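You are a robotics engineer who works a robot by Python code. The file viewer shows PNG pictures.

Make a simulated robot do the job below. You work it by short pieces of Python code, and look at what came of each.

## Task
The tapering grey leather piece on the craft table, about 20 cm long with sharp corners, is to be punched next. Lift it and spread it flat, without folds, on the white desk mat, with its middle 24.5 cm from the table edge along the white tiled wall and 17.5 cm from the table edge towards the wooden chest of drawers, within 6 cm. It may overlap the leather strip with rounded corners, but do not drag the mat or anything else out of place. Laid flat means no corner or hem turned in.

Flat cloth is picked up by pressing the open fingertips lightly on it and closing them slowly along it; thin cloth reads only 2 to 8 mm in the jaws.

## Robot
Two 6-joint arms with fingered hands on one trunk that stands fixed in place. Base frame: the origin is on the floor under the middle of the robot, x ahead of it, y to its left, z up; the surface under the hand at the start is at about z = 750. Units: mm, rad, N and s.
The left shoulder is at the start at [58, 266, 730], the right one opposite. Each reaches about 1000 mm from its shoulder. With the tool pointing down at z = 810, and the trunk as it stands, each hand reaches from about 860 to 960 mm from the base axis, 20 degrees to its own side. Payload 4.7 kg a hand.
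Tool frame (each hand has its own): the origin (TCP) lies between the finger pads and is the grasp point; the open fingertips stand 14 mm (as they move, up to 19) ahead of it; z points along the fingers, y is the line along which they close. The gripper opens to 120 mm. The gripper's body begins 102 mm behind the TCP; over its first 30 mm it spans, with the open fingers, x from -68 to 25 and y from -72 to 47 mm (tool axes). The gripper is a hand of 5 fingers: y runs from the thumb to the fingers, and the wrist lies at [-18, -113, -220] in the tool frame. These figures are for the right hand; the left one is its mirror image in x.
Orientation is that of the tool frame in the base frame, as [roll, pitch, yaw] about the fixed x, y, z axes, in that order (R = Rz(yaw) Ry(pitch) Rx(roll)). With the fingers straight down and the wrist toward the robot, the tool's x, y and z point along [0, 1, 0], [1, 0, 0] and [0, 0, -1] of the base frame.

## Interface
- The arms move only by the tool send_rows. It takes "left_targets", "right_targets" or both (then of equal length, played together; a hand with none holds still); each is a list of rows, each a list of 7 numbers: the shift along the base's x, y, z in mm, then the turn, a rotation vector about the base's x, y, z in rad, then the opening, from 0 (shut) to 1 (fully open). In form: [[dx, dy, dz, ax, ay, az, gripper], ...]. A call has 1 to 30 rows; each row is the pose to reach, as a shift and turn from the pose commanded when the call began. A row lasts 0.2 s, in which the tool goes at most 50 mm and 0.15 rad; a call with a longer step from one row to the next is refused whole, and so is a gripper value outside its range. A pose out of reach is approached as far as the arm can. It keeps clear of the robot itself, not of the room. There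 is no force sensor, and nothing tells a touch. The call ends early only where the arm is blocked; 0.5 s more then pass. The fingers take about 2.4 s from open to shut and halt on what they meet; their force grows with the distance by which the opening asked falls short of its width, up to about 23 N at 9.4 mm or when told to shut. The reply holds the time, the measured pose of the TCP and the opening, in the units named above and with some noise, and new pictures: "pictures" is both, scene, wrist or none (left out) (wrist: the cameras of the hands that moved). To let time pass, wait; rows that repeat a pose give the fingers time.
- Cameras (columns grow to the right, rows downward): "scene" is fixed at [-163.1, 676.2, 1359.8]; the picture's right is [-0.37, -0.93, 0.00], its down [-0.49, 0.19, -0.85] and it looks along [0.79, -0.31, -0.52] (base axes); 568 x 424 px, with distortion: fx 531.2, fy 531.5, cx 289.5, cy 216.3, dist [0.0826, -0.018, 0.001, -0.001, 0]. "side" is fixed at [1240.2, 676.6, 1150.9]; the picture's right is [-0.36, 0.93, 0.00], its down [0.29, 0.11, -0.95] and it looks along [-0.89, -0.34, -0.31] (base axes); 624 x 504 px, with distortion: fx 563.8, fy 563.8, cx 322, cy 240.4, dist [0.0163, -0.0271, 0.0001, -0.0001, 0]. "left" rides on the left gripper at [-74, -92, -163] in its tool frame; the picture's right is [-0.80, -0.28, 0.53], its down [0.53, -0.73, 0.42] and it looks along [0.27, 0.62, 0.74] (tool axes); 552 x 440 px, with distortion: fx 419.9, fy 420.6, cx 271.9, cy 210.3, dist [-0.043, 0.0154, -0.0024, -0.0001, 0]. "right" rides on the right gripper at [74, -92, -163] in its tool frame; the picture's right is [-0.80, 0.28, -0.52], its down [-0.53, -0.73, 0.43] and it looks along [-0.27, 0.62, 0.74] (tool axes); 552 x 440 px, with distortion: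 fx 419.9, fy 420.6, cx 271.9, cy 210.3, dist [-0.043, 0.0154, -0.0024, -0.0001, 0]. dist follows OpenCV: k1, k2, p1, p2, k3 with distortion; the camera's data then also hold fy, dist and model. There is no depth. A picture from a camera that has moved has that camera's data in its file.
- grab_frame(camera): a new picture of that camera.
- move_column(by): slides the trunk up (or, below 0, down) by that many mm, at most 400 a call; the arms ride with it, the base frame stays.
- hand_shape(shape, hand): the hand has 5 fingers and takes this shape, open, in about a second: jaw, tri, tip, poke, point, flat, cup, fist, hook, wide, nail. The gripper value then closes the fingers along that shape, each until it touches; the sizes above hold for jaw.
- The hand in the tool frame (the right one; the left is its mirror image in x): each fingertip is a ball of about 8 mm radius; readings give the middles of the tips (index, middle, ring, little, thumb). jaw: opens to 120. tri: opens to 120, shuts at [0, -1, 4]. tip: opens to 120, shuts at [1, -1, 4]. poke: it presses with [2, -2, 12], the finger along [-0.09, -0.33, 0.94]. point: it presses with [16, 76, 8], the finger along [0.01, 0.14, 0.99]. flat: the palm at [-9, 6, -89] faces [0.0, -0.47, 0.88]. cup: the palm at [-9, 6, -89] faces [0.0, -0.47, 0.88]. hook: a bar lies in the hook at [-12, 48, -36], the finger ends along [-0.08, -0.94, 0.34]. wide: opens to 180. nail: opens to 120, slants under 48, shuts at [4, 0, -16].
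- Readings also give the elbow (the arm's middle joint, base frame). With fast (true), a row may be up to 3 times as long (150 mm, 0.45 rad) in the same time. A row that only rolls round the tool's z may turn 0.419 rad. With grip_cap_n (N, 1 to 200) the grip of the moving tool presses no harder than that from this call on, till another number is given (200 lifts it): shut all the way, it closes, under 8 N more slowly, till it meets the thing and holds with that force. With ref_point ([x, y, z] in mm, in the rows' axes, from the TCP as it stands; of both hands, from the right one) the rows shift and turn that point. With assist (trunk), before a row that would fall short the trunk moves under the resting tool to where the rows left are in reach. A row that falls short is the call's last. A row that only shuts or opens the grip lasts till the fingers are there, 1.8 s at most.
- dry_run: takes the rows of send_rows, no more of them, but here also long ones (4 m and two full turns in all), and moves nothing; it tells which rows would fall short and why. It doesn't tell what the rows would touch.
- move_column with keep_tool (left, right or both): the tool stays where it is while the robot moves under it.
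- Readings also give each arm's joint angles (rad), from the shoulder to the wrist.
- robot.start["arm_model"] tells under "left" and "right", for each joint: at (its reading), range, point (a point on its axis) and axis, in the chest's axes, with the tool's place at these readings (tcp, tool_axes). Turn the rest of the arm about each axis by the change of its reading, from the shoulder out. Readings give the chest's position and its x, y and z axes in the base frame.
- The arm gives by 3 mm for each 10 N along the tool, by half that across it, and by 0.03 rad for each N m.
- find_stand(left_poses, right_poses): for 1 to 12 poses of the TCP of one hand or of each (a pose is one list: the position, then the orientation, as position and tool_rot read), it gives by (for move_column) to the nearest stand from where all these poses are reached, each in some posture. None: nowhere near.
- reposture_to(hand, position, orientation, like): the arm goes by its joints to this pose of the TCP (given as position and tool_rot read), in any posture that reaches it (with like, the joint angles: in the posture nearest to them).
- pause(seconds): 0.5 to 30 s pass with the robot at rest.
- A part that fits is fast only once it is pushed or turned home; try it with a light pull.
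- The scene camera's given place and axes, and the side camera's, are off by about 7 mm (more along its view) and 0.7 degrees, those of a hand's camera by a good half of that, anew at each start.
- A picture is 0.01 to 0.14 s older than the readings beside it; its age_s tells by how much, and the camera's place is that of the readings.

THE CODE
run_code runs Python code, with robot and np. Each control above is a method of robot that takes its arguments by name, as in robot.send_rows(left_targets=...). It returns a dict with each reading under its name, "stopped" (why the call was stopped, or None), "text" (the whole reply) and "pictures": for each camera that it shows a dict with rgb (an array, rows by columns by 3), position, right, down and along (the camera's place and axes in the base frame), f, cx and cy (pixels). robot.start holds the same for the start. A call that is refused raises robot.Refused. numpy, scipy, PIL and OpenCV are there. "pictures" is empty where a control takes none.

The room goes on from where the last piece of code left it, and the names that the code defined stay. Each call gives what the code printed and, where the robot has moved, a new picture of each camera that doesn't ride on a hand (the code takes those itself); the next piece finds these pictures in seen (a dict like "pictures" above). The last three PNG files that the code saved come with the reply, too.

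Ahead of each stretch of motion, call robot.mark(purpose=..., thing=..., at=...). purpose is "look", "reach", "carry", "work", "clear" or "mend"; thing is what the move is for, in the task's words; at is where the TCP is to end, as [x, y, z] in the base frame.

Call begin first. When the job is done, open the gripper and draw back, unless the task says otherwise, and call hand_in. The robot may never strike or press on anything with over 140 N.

Request:
begin()

```text
The code runs in /workdir/runs/start0.
time_s: 0.0
left_position: [274.6, 221.2, 631.6]
left_tool_rot: [0.972, 0.229, 0.64]
left_width: 119.6
left_shape: jaw
left_fingertips: [[-6.4, 67.9, 4.1], [13.2, 67.5, 5.3], [33.2, 69.1, -0.6], [51.1, 67.0, -22.1], [0.8, -69.5, 3.1]]
left_joint angles: [-0.59, -0.021, 0.0, 2.426, -0.202, 0.939, 1.241]
left_elbow: [-142.2, 244.1, 352.3]
right_position: [699.9, 115.6, 938.8]
right_tool_rot: [-3.139, 0.001, 1.571]
right_width: 119.7
right_shape: jaw
right_fingertips: [[6.9, 68.5, 4.2], [-13.4, 67.5, 5.2], [-33.3, 68.9, 0.3], [-50.7, 66.9, -22.2], [-0.1, -69.1, 2.9]]
right_joint angles: [2.026, -0.019, 0.0, 0.721, 0.176, -2.007, 0.574]
right_elbow: [438.5, -68.1, 914.4]
trunk travel left (down, up): [-204.0, 736.0]
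chest position: [0.9, 0.7, 726.7]
chest axes: [[1.0, 0.0004, -0.0025], [-0.0004, 1.0, -0.0013], [0.0025, 0.0013, 1.0]]
at 0 s; pictures: scene, side
```

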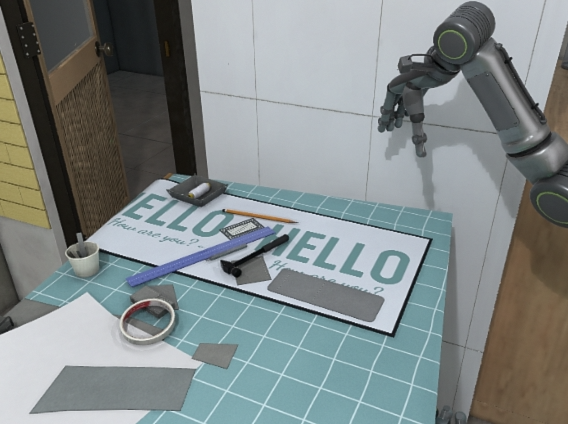

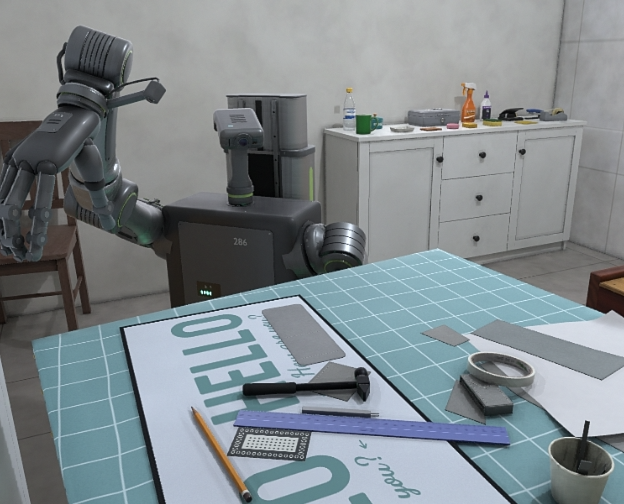

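```python
import cv2, numpy as np
from PIL import Image
print(robot.start.keys())
P=robot.start['pictures']
for k,v in P.items():
    print(k,{a:b for a,b in v.items() if a!='rgb'})
    im=Image.fromarray(v['rgb']); im.resize((im.width*3,im.height*3),Image.LANCZOS).save(f'{k}_big.png')
print(robot.start['arm_model'])
print(robot.start['text'])
```

```text
dict_keys(['stopped', 'text', 'time_s', 'left_position', 'left_tool_rot', 'left_width', 'left_shape', 'left_fingertips', 'left_joint angles', 'left_elbow', 'right_position', 'right_tool_rot', 'right_width', 'right_shape', 'right_fingertips', 'right_joint angles', 'right_elbow', 'trunk travel left (down, up)', 'chest position', 'chest axes', 'pictures', 'arm_model'])
scene {'position': array([-163.1,  676.2, 1359.8]), 'right': array([-0.3653, -0.9309,  0.    ]), 'down': array([-0.4863,  0.1908, -0.8527]), 'along': array([ 0.7938, -0.3115, -0.5224]), 'f': 531.2, 'cx': 289.5, 'cy': 216.3, 'fy': 531.5, 'dist': array([ 0.0826, -0.018 ,  0.001 , -0.001 ,  0.    ]), 'model': 'radial', 'age_s': 0.046}
right {'position': array([ 607.7,  188.3, 1102.9]), 'right': array([ 0.2818, -0.803 ,  0.5252]), 'down': array([-0.7324, -0.5337, -0.423 ]), 'along': array([ 0.6199, -0.2654, -0.7384]), 'f': 419.9, 'cx': 271.9, 'cy': 210.3, 'fy': 420.6, 'dist': array([-0.043 ,  0.0154, -0.0024, -0.0001,  0.    ]), 'model': 'radial', 'age_s': 0.025}
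left {'position': array([135.1, 221.4, 483.9]), 'right': array([-0.2616, -0.933 ,  0.2469]), 'down': array([ 0.806 , -0.352 , -0.4759]), 'along': array([0.531 , 0.0746, 0.8441]), 'f': 419.9, 'cx': 271.9, 'cy': 210.3, 'fy': 420.6, 'dist': array([-0.043 ,  0.0154, -0.0024, -0.0001,  0.    ]), 'model': 'radial', 'age_s': 0.032}
side {'position': array([1240.2,  676.6, 1150.9]), 'right': array([-0.3589,  0.9334,  0.    ]), 'down': array([ 0.2879,  0.1107, -0.9512]), 'along': array([-0.8879, -0.3414, -0.3085]), 'f': 563.8, 'cx': 322.0, 'cy': 240.4, 'fy': 563.8, 'dist': array([ 0.0163, -0.0271,  0.0001, -0.0001,  0.    ]), 'model': 'radial', 'age_s': 0.036}
{'left': {'at': [-0.5894, -0.02164, 0.0, 2.42671, -0.20246, 0.93969, 1.24058], 'range': [[-1.15192, 2.96706], [-0.40143, 2.56563], [0.0, 0.0], [0.03491, 2.51327], [-2.86234, 2.86234], [-2.00713, 2.00713], [-3.00197, 3.00197]], 'point': [[68.2, 190.3, 0.7], [55.8, 264.8, 4.4], [-11.5, 256.1, -104.2], [-141.5, 241.1, -374.9], [-34.0, 260.3, -375.1], [175.0, 295.7, -310.0], [194.7, 288.6, -259.1]], 'axis': [[0.0007, -0.955, -0.2968], [0.8326, 0.165, -0.5288], [0.0, 0.0, 0.0], [0.1758, -0.984, -0.0301], [-0.9424, -0.1594, -0.294], [0.2295, -0.9478, -0.2216], [-0.3597, 0.129, -0.9241]], 'slides': [False, False, False, False, False, False, False], 'tcp': [270.3, 220.1, -93.4], 'tool_axes': [[0.7811, 0.5833, -0.2226], [-0.1911, 0.5628, 0.8042], [0.5944, -0.5857, 0.5511]]}, 'right': {'at': [2.02563, -0.0185, 0.0, 0.7203, 0.17698, -2.00748, 0.57509], 'range': [[-1.15192, 2.96706], [-0.40143, 2.56563], [0.0, 0.0], [0.03491, 2.51327], [-2.86234, 2.86234], [-2.00713, 2.00713], [-3.00197, 3.00197]], 'point': [[68.2, -192.2, 0.2], [88.2, -258.3, 30.9], [197.4, -204.3, 70.5], [437.8, -69.6, 190.5], [503.2, -15.7, 259.4], [580.7, 93.3, 436.3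], [614.0, 93.4, 392.5]], 'axis': [[-0.0007, -0.9557, 0.2943], [0.4414, -0.2644, -0.8575], [0.0, 0.0, 0.0], [0.2803, -0.8672, 0.4117], [0.3495, 0.4916, 0.7976], [0.4334, -0.8396, 0.3276], [0.6049, 0.0016, -0.7963]], 'slides': [False, False, False, False, False, False, False], 'tcp': [695.0, 111.6, 216.4], 'tool_axes': [[-0.0004, 1.0, 0.0017], [1.0, 0.0004, 0.0039], [0.0039, 0.0017, -1.0]]}}
time_s: 0.0
left_position: [274.6, 221.2, 631.6]
left_tool_rot: [0.972, 0.229, 0.64]
left_width: 119.6
left_shape: jaw
left_fingertips: [[-6.4, 67.9, 4.1], [13.2, 67.5, 5.3], [33.2, 69.1, -0.6], [51.1, 67.0, -22.1], [0.8, -69.5, 3.1]]
left_joint angles: [-0.59, -0.021, 0.0, 2.426, -0.202, 0.939, 1.241]
left_elbow: [-142.2, 244.1, 352.3]
right_position: [699.9, 115.6, 938.8]
right_tool_rot: [-3.139, 0.001, 1.571]
right_width: 119.7
right_shape: jaw
right_fingertips: [[6.9, 68.5, 4.2], [-13.4, 67.5, 5.2], [-33.3, 68.9, 0.3], [-50.7, 66.9, -22.2], [-0.1, -69.1, 2.9]]
right_joint angles: [2.026, -0.019, 0.0, 0.721, 0.176, -2.007, 0.574]
right_elbow: [438.5, -68.1, 914.4]
trunk travel left (down, up): [-204.0, 736.0]
chest position: [0.9, 0.7, 726.7]
chest axes: [[1.0, 0.0004, -0.0025], [-0.0004, 1.0, -0.0013], [0.0025, 0.0013, 1.0]]
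at 0 s; pictures: right_big.png, left_big.png, side_big.png
```

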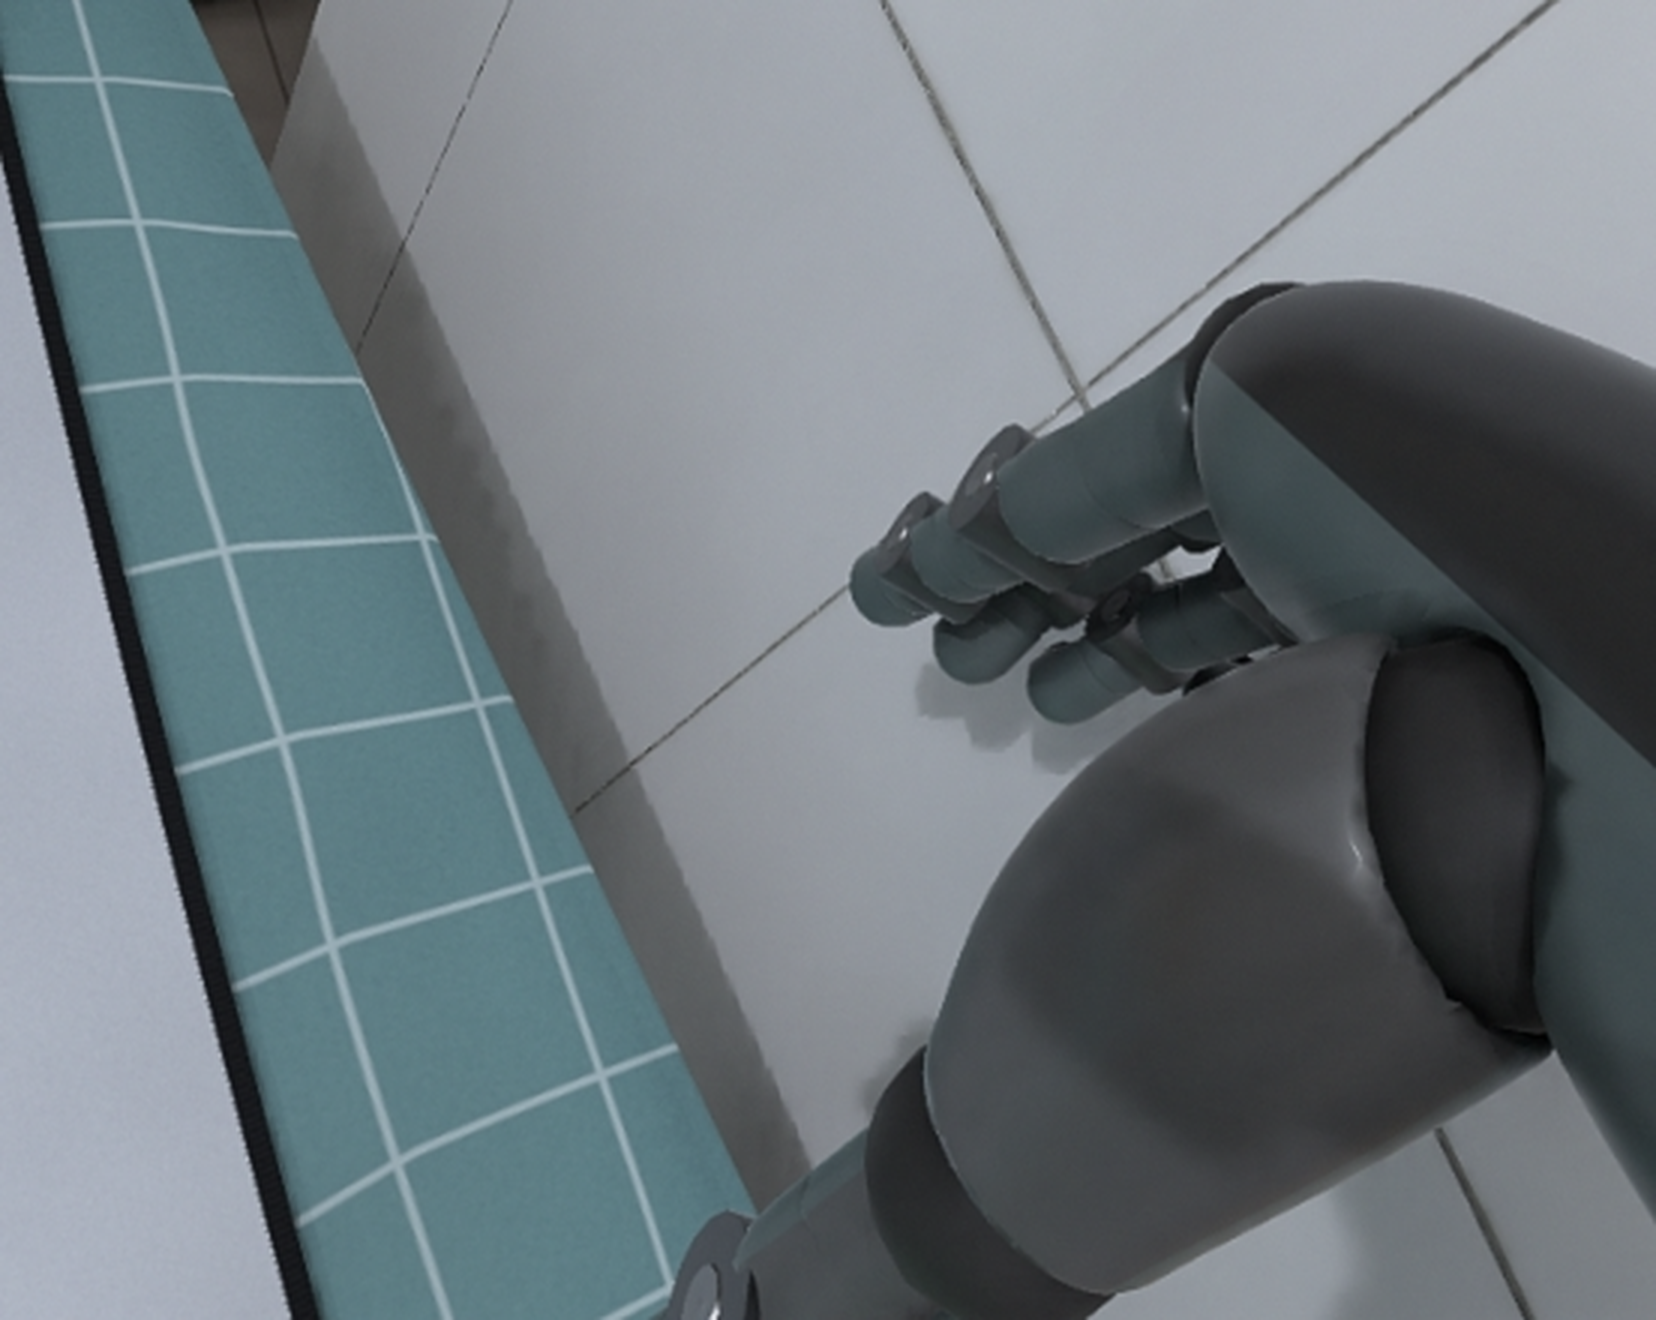

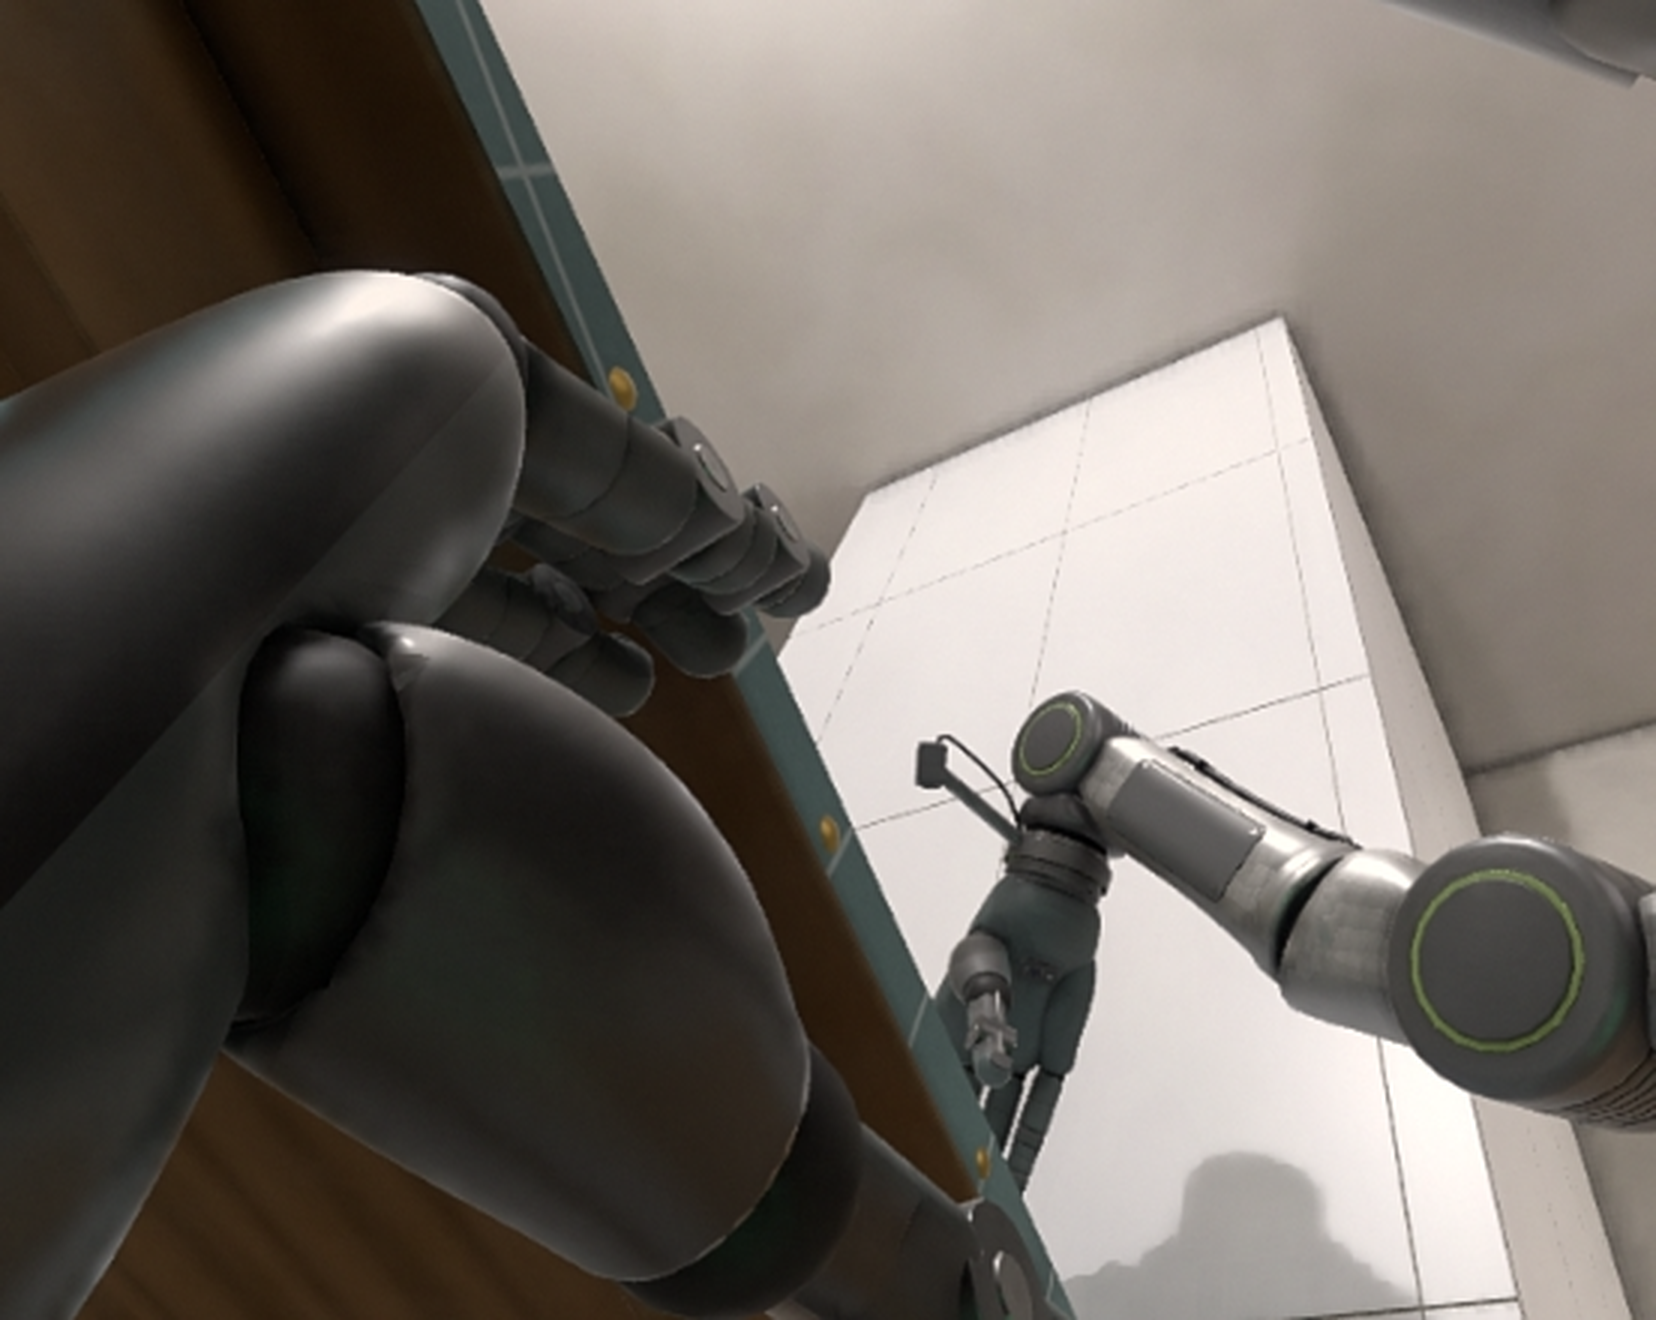

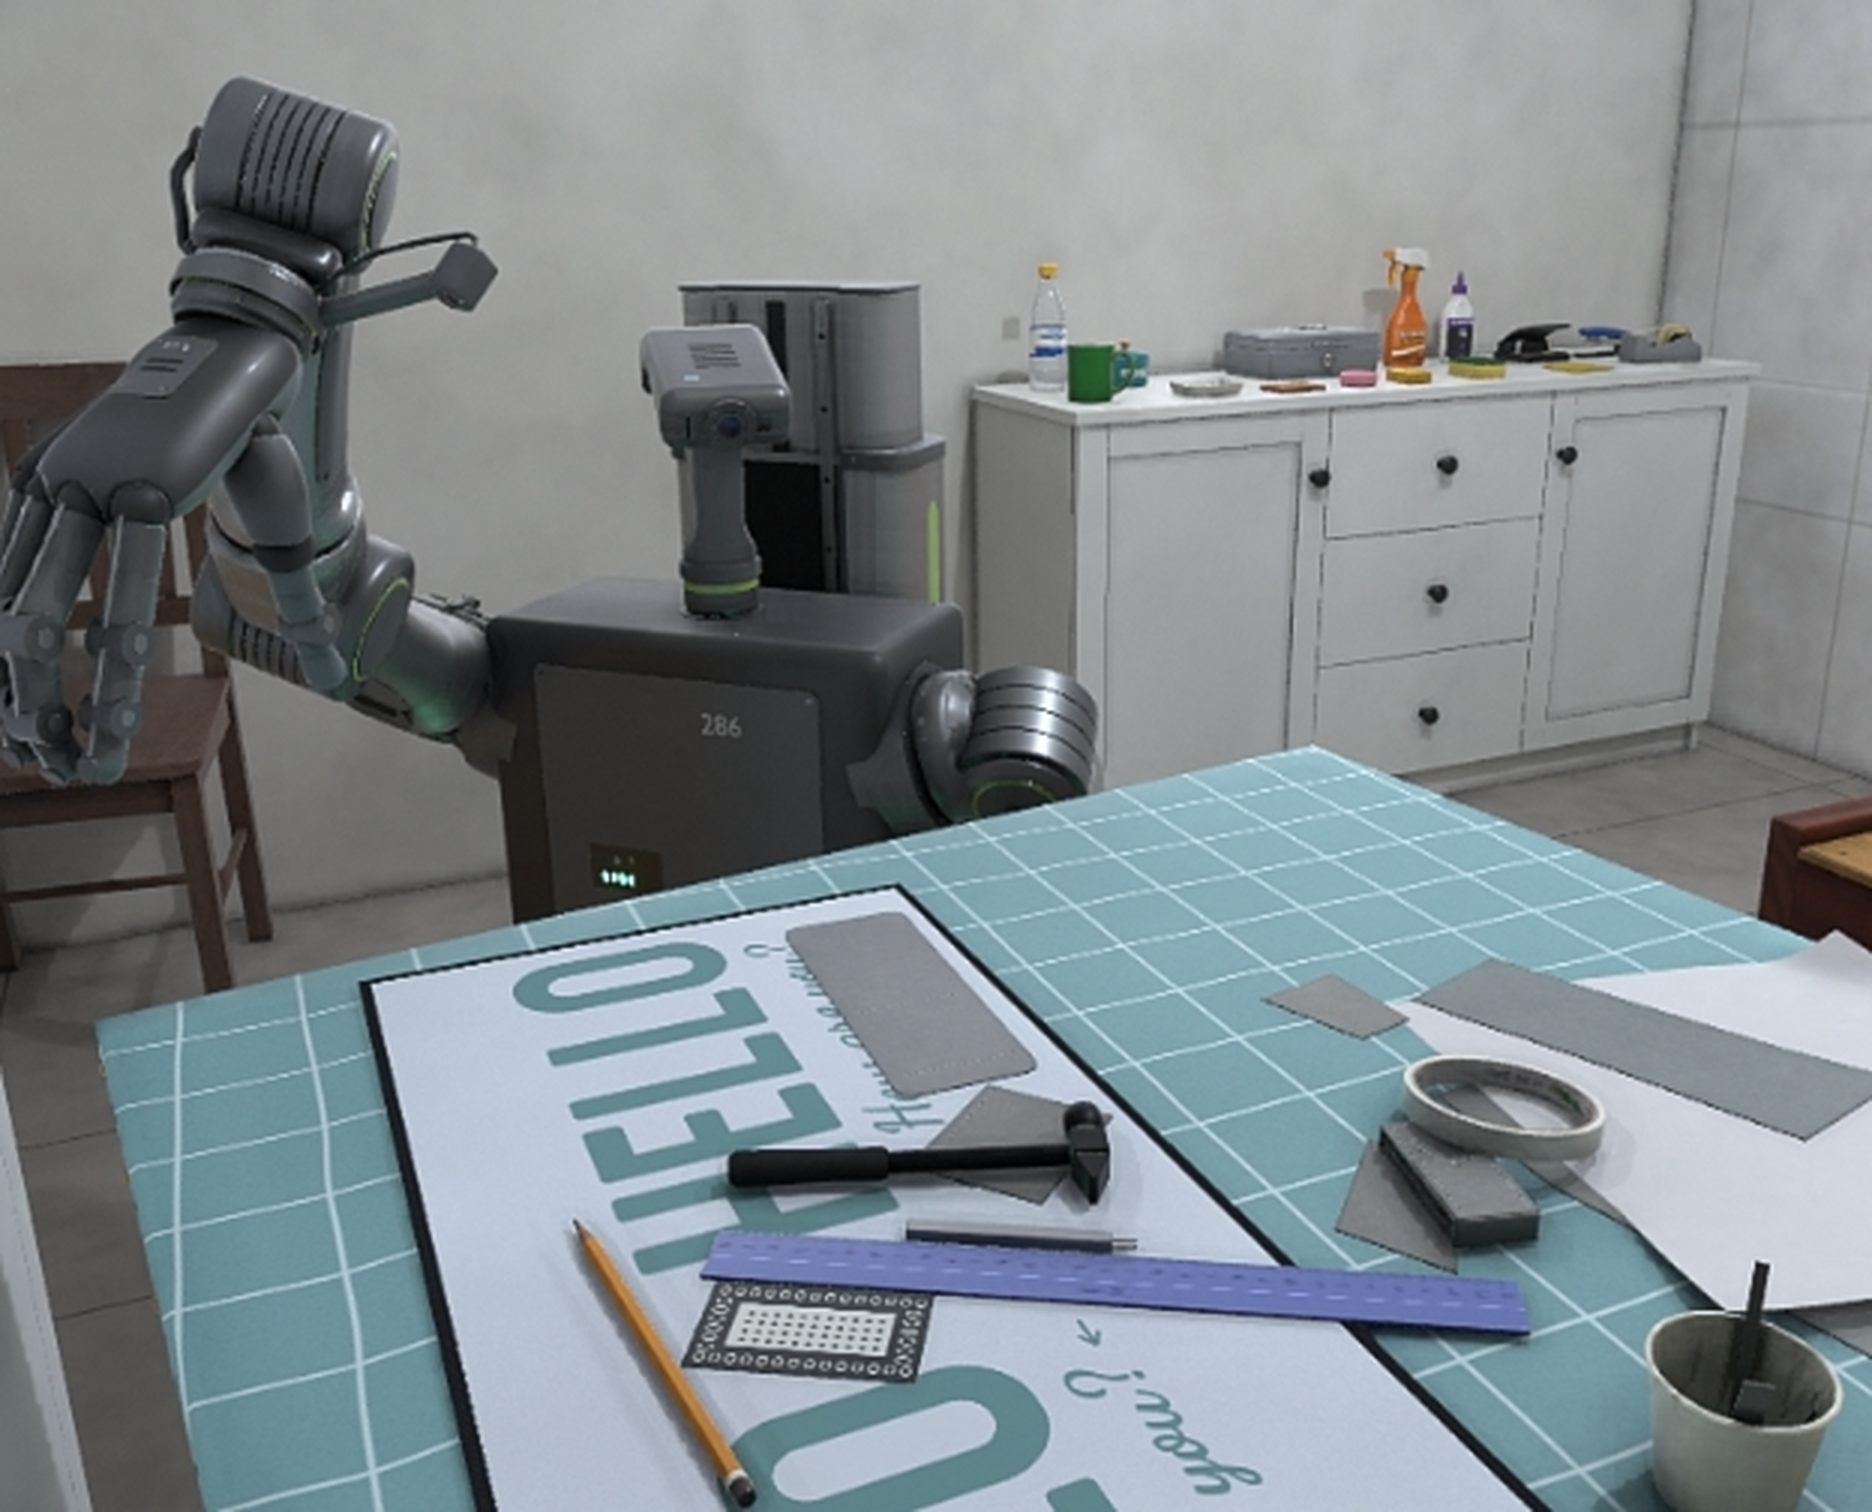

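View /workdir/runs/start0/scene_big.png

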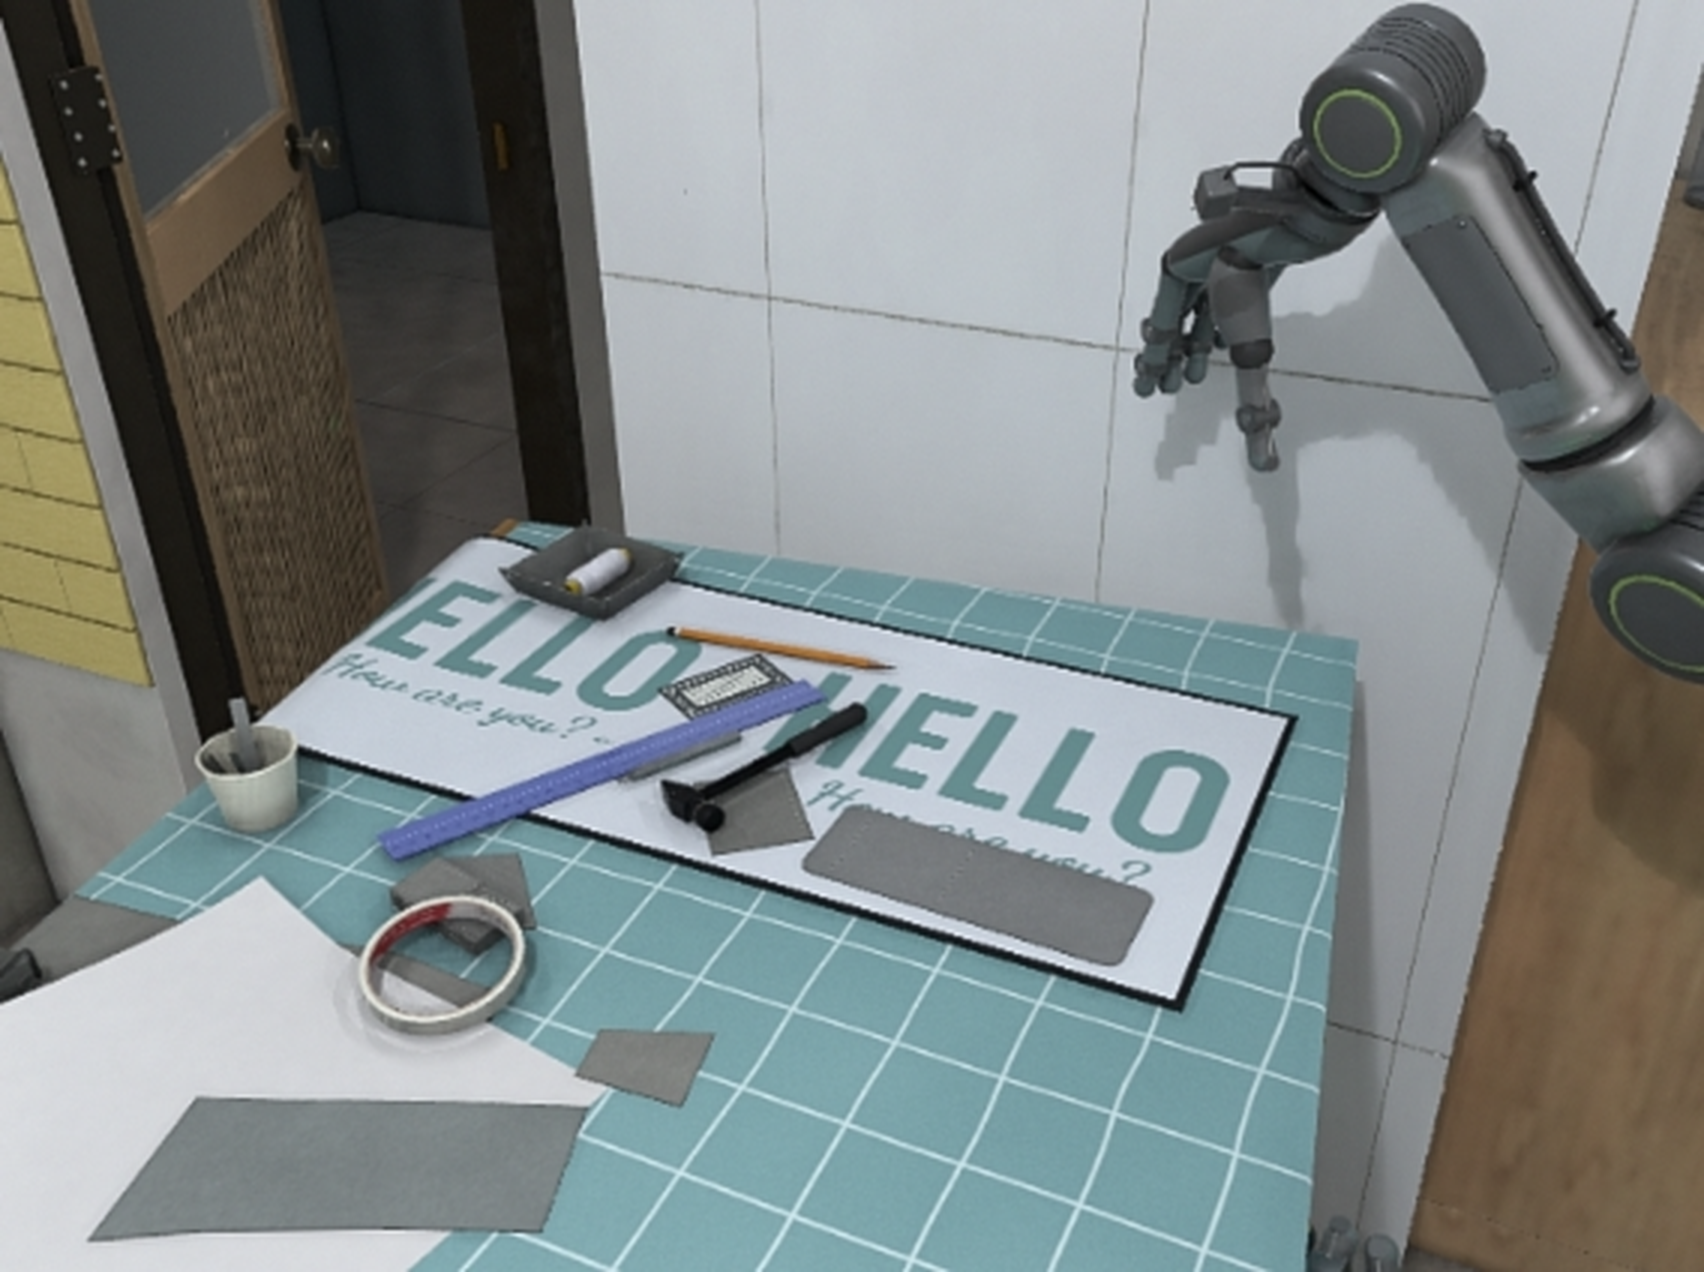

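```python
def proj(c,X):
    X=np.asarray(X,float); d=X-c['position']
    x=d@c['right']; y=d@c['down']; z=d@c['along']
    x=x/z;y=y/z
    k1,k2,p1,p2,k3=c['dist']; r2=x*x+y*y
    f=1+k1*r2+k2*r2**2+k3*r2**3
    xd=x*f+2*p1*x*y+p2*(r2+2*x*x); yd=y*f+p1*(r2+2*y*y)+2*p2*x*y
    u=c['f']*xd+c['cx']; v=c['fy']*yd+c['cy']
    bad=(z<=0)|(r2>1.5)
    return np.stack([np.where(bad,-1e4,u),np.where(bad,-1e4,v)],-1)
def ray(c,u,v):
    K=np.array([[c['f'],0,c['cx']],[0,c['fy'],c['cy']],[0,0,1]])
    p=cv2.undistortPoints(np.array([[[u,v]]],float),K,np.array(c['dist'],float))[0,0]
    d=p[0]*c['right']+p[1]*c['down']+c['along']
    return d/np.linalg.norm(d)
def onz(c,u,v,z=750):
    d=ray(c,u,v); t=(z-c['position'][2])/d[2]; return c['position']+t*d
def tri(c1,p1,c2,p2):
    A=np.zeros((3,3));b=np.zeros(3);ds=[]
    for c,p in((c1,p1),(c2,p2)):
        d=ray(c,*p);M=np.eye(3)-np.outer(d,d);A+=M;b+=M@c['position'];ds.append((M,c['position']))
    X=np.linalg.solve(A,b)
    return X,[np.linalg.norm(M@(X-o)) for M,o in ds]
def ortho(c,x0=100,x1=1300,y0=-100,y1=1100,s=1.0,z=750,grid=100):
    # image up = +x, left=+y
    xs=np.arange(x1,x0,-1/s); ys=np.arange(y1,y0,-1/s)
    X,Y=np.meshgrid(xs,ys,indexing='ij')
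    uv=proj(c,np.stack([X,Y,np.full_like(X,z)],-1)).astype(np.float32)
    im=cv2.remap(c['rgb'],uv[...,0],uv[...,1],cv2.INTER_CUBIC).copy()
    if grid:
        for x in range(int(np.ceil(x0/grid)*grid),x1,grid):
            r=int((x1-x)*s); cv2.line(im,(0,r),(im.shape[1],r),(255,255,0),1); cv2.putText(im,f'x{x}',(2,r-2),0,0.45,(255,0,0),1)
        for y in range(int(np.ceil(y0/grid)*grid),y1,grid):
            q=int((y1-y)*s); cv2.line(im,(q,0),(q,im.shape[0]),(255,255,0),1); cv2.putText(im,f'y{y}',(q+2,12),0,0.45,(255,0,0),1)
    return im
S=P['scene'];D=P['side']
Image.fromarray(ortho(S)).save('o_scene.png');Image.fromarray(ortho(D)).save('o_side.png')
b=lambda u,v:((u+.5)/3-.5,(v+.5)/3-.5)
for n,a,c in [('mat corner near-wall',(1298,716),(360,982)),('mat corner near',(1181,1010),(900,884)),('table corner',(1357,640),(96,1022)),('p1',(588,1107),(1416,1000)),('p2',(541,1232),(1490,958)),('p3',(197,1097),(1806,1140)),('small',(714,1033),(1263,1000)),('small2',(682,1106),(1337,974))]:
    print(n,tri(S,b(*a),D,b(*c)),onz(S,*b(*a)).round(),onz(D,*b(*c)).round())
print(onz(S,*b(89,1241)))
```

```text
mat corner near-wall (array([584.44797582,  68.34497406, 738.42141077]), [np.float64(5.830096715594166), np.float64(5.830096715594314)]) [576.  72. 750.] [609.  95. 750.]
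mat corner near (array([366.2689468 , 292.43533673, 741.07462324]), [np.float64(5.098609261405982), np.float64(5.0986092614059535)]) [362. 292. 750.] [391. 308. 750.]
table corner (array([661.83258143, -37.49108261, 732.71390044]), [np.float64(5.740012182875449), np.float64(5.740012182875504)]) [646. -26. 750.] [691.   3. 750.]
p1 (array([416.98290381, 604.92575977, 742.93379681]), [np.float64(5.057471565051773), np.float64(5.057471565051638)]) [411. 601. 750.] [433. 611. 750.]
p2 (array([352.50712711, 638.84353268, 742.81698991]), [np.float64(2.770432378762778), np.float64(2.7704323787630396)]) [347. 637. 750.] [369. 642. 750.]
p3 (array([497.58028987, 782.67932983, 744.76898699]), [np.float64(4.345061466845207), np.float64(4.345061466845082)]) [491. 777. 750.] [506. 786. 750.]
small (array([442.6273311 , 531.10166587, 741.82521099]), [np.float64(4.360409644983316), np.float64(4.36040964498331)]) [436. 529. 750.] [461. 539. 750.]
small2 (array([399.91070329, 561.3572564 , 742.55672903]), [np.float64(5.300432525811226), np.float64(5.300432525811202)]) [394. 557. 750.] [417. 569. 750.]
[419.60649372 823.27748414 750.        ]
at 0 s; pictures: o_scene.png, o_side.png
```

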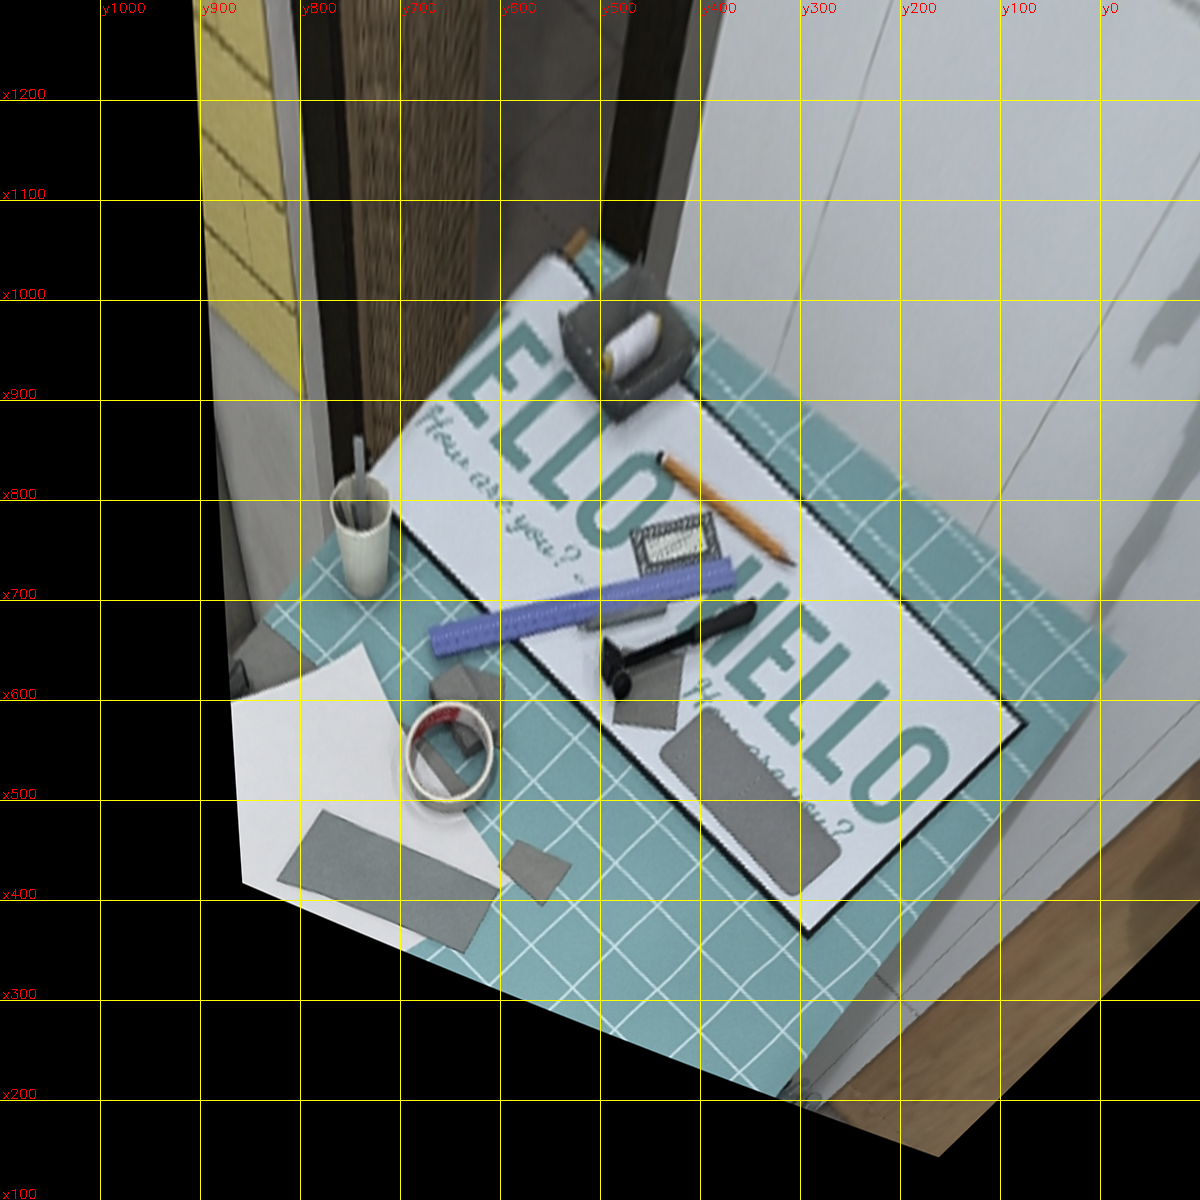

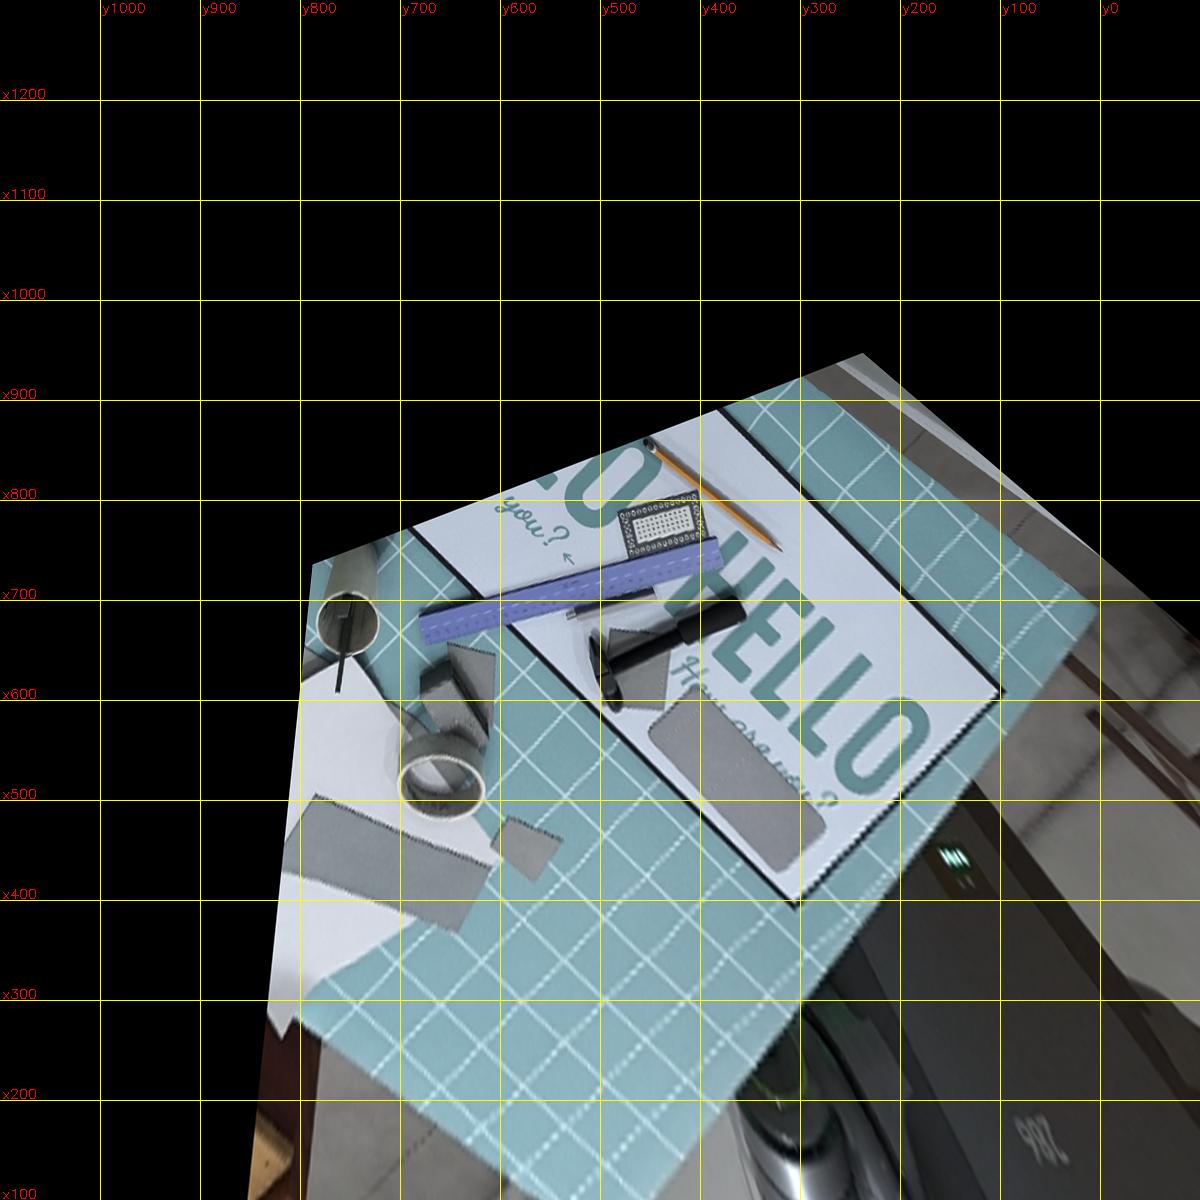

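```python
from scipy.spatial.transform import Rotation as Rot
from scipy.optimize import least_squares
R0=P['right']
Image.fromarray(np.hstack([ortho(S,550,1000,-80,400,2,745,0),ortho(R0,550,1000,-80,400,2,745,0)])).save('o_cmp.png')
def crop(c,u0,v0,u1,v1,s,name=None):
    im=Image.fromarray(c['rgb']).crop((u0,v0,u1,v1)).resize(((u1-u0)*s,(v1-v0)*s),Image.BICUBIC)
    if name: im.save(name)
    return np.array(im)
def tips(r,h):
    R=Rot.from_euler('xyz',r[h+'_tool_rot']).as_matrix()
    return np.array(r[h+'_position'])+np.array(r[h+'_fingertips'])@R.T
T=tips(robot.start,'right'); print(T, tips(robot.start,'left'))
def show(c,pts,box,s,name):
    im=crop(c,*box,s).copy()
    for p in proj(c,pts):
        cv2.circle(im,(int((p[0]-box[0]+.5)*s),int((p[1]-box[1]+.5)*s)),3,(255,0,0),-1)
    Image.fromarray(im).save(name)
show(S,T,(360,90,450,170),10,'t1.png'); show(D,T,(0,180,130,280),8,'t2.png')
print(proj(S,T),proj(D,T),proj(R0,T))
```

```text
[[768.38747477 122.50956817 934.41551973]
 [767.38902027 102.20837714 933.43841624]
 [768.80577162  82.31357159 938.35466761]
 [766.86765235  64.93569029 960.87716603]
 [630.79273591 115.48320391 936.07926327]] [[259.40030552 253.37557676 689.92565086]
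 [275.50055437 263.84604501 685.81331798]
 [287.30981188 279.83884755 679.32165379]
 [288.87125189 301.66683727 661.76686044]
 [290.01378239 180.64476161 577.21077357]]
[[371.81875273 124.17727049]
 [380.42590457 123.43408289]
 [388.48868755 119.72319497]
 [397.20625898 108.81395321]
 [410.1109564  147.77314765]] [[ 30.64880566 247.74113924]
 [ 18.71579232 246.32693381]
 [  4.79033903 240.96999986]
 [ -7.63223525 221.32380066]
 [106.32856228 216.91644214]] [[288.63450554 190.60239426]
 [314.60651058 211.43532642]
 [345.98069383 224.02501004]
 [394.61544228 226.77427661]
 [212.28228026 453.94342715]]
at 0 s; pictures: o_cmp.png, t1.png, t2.png
```

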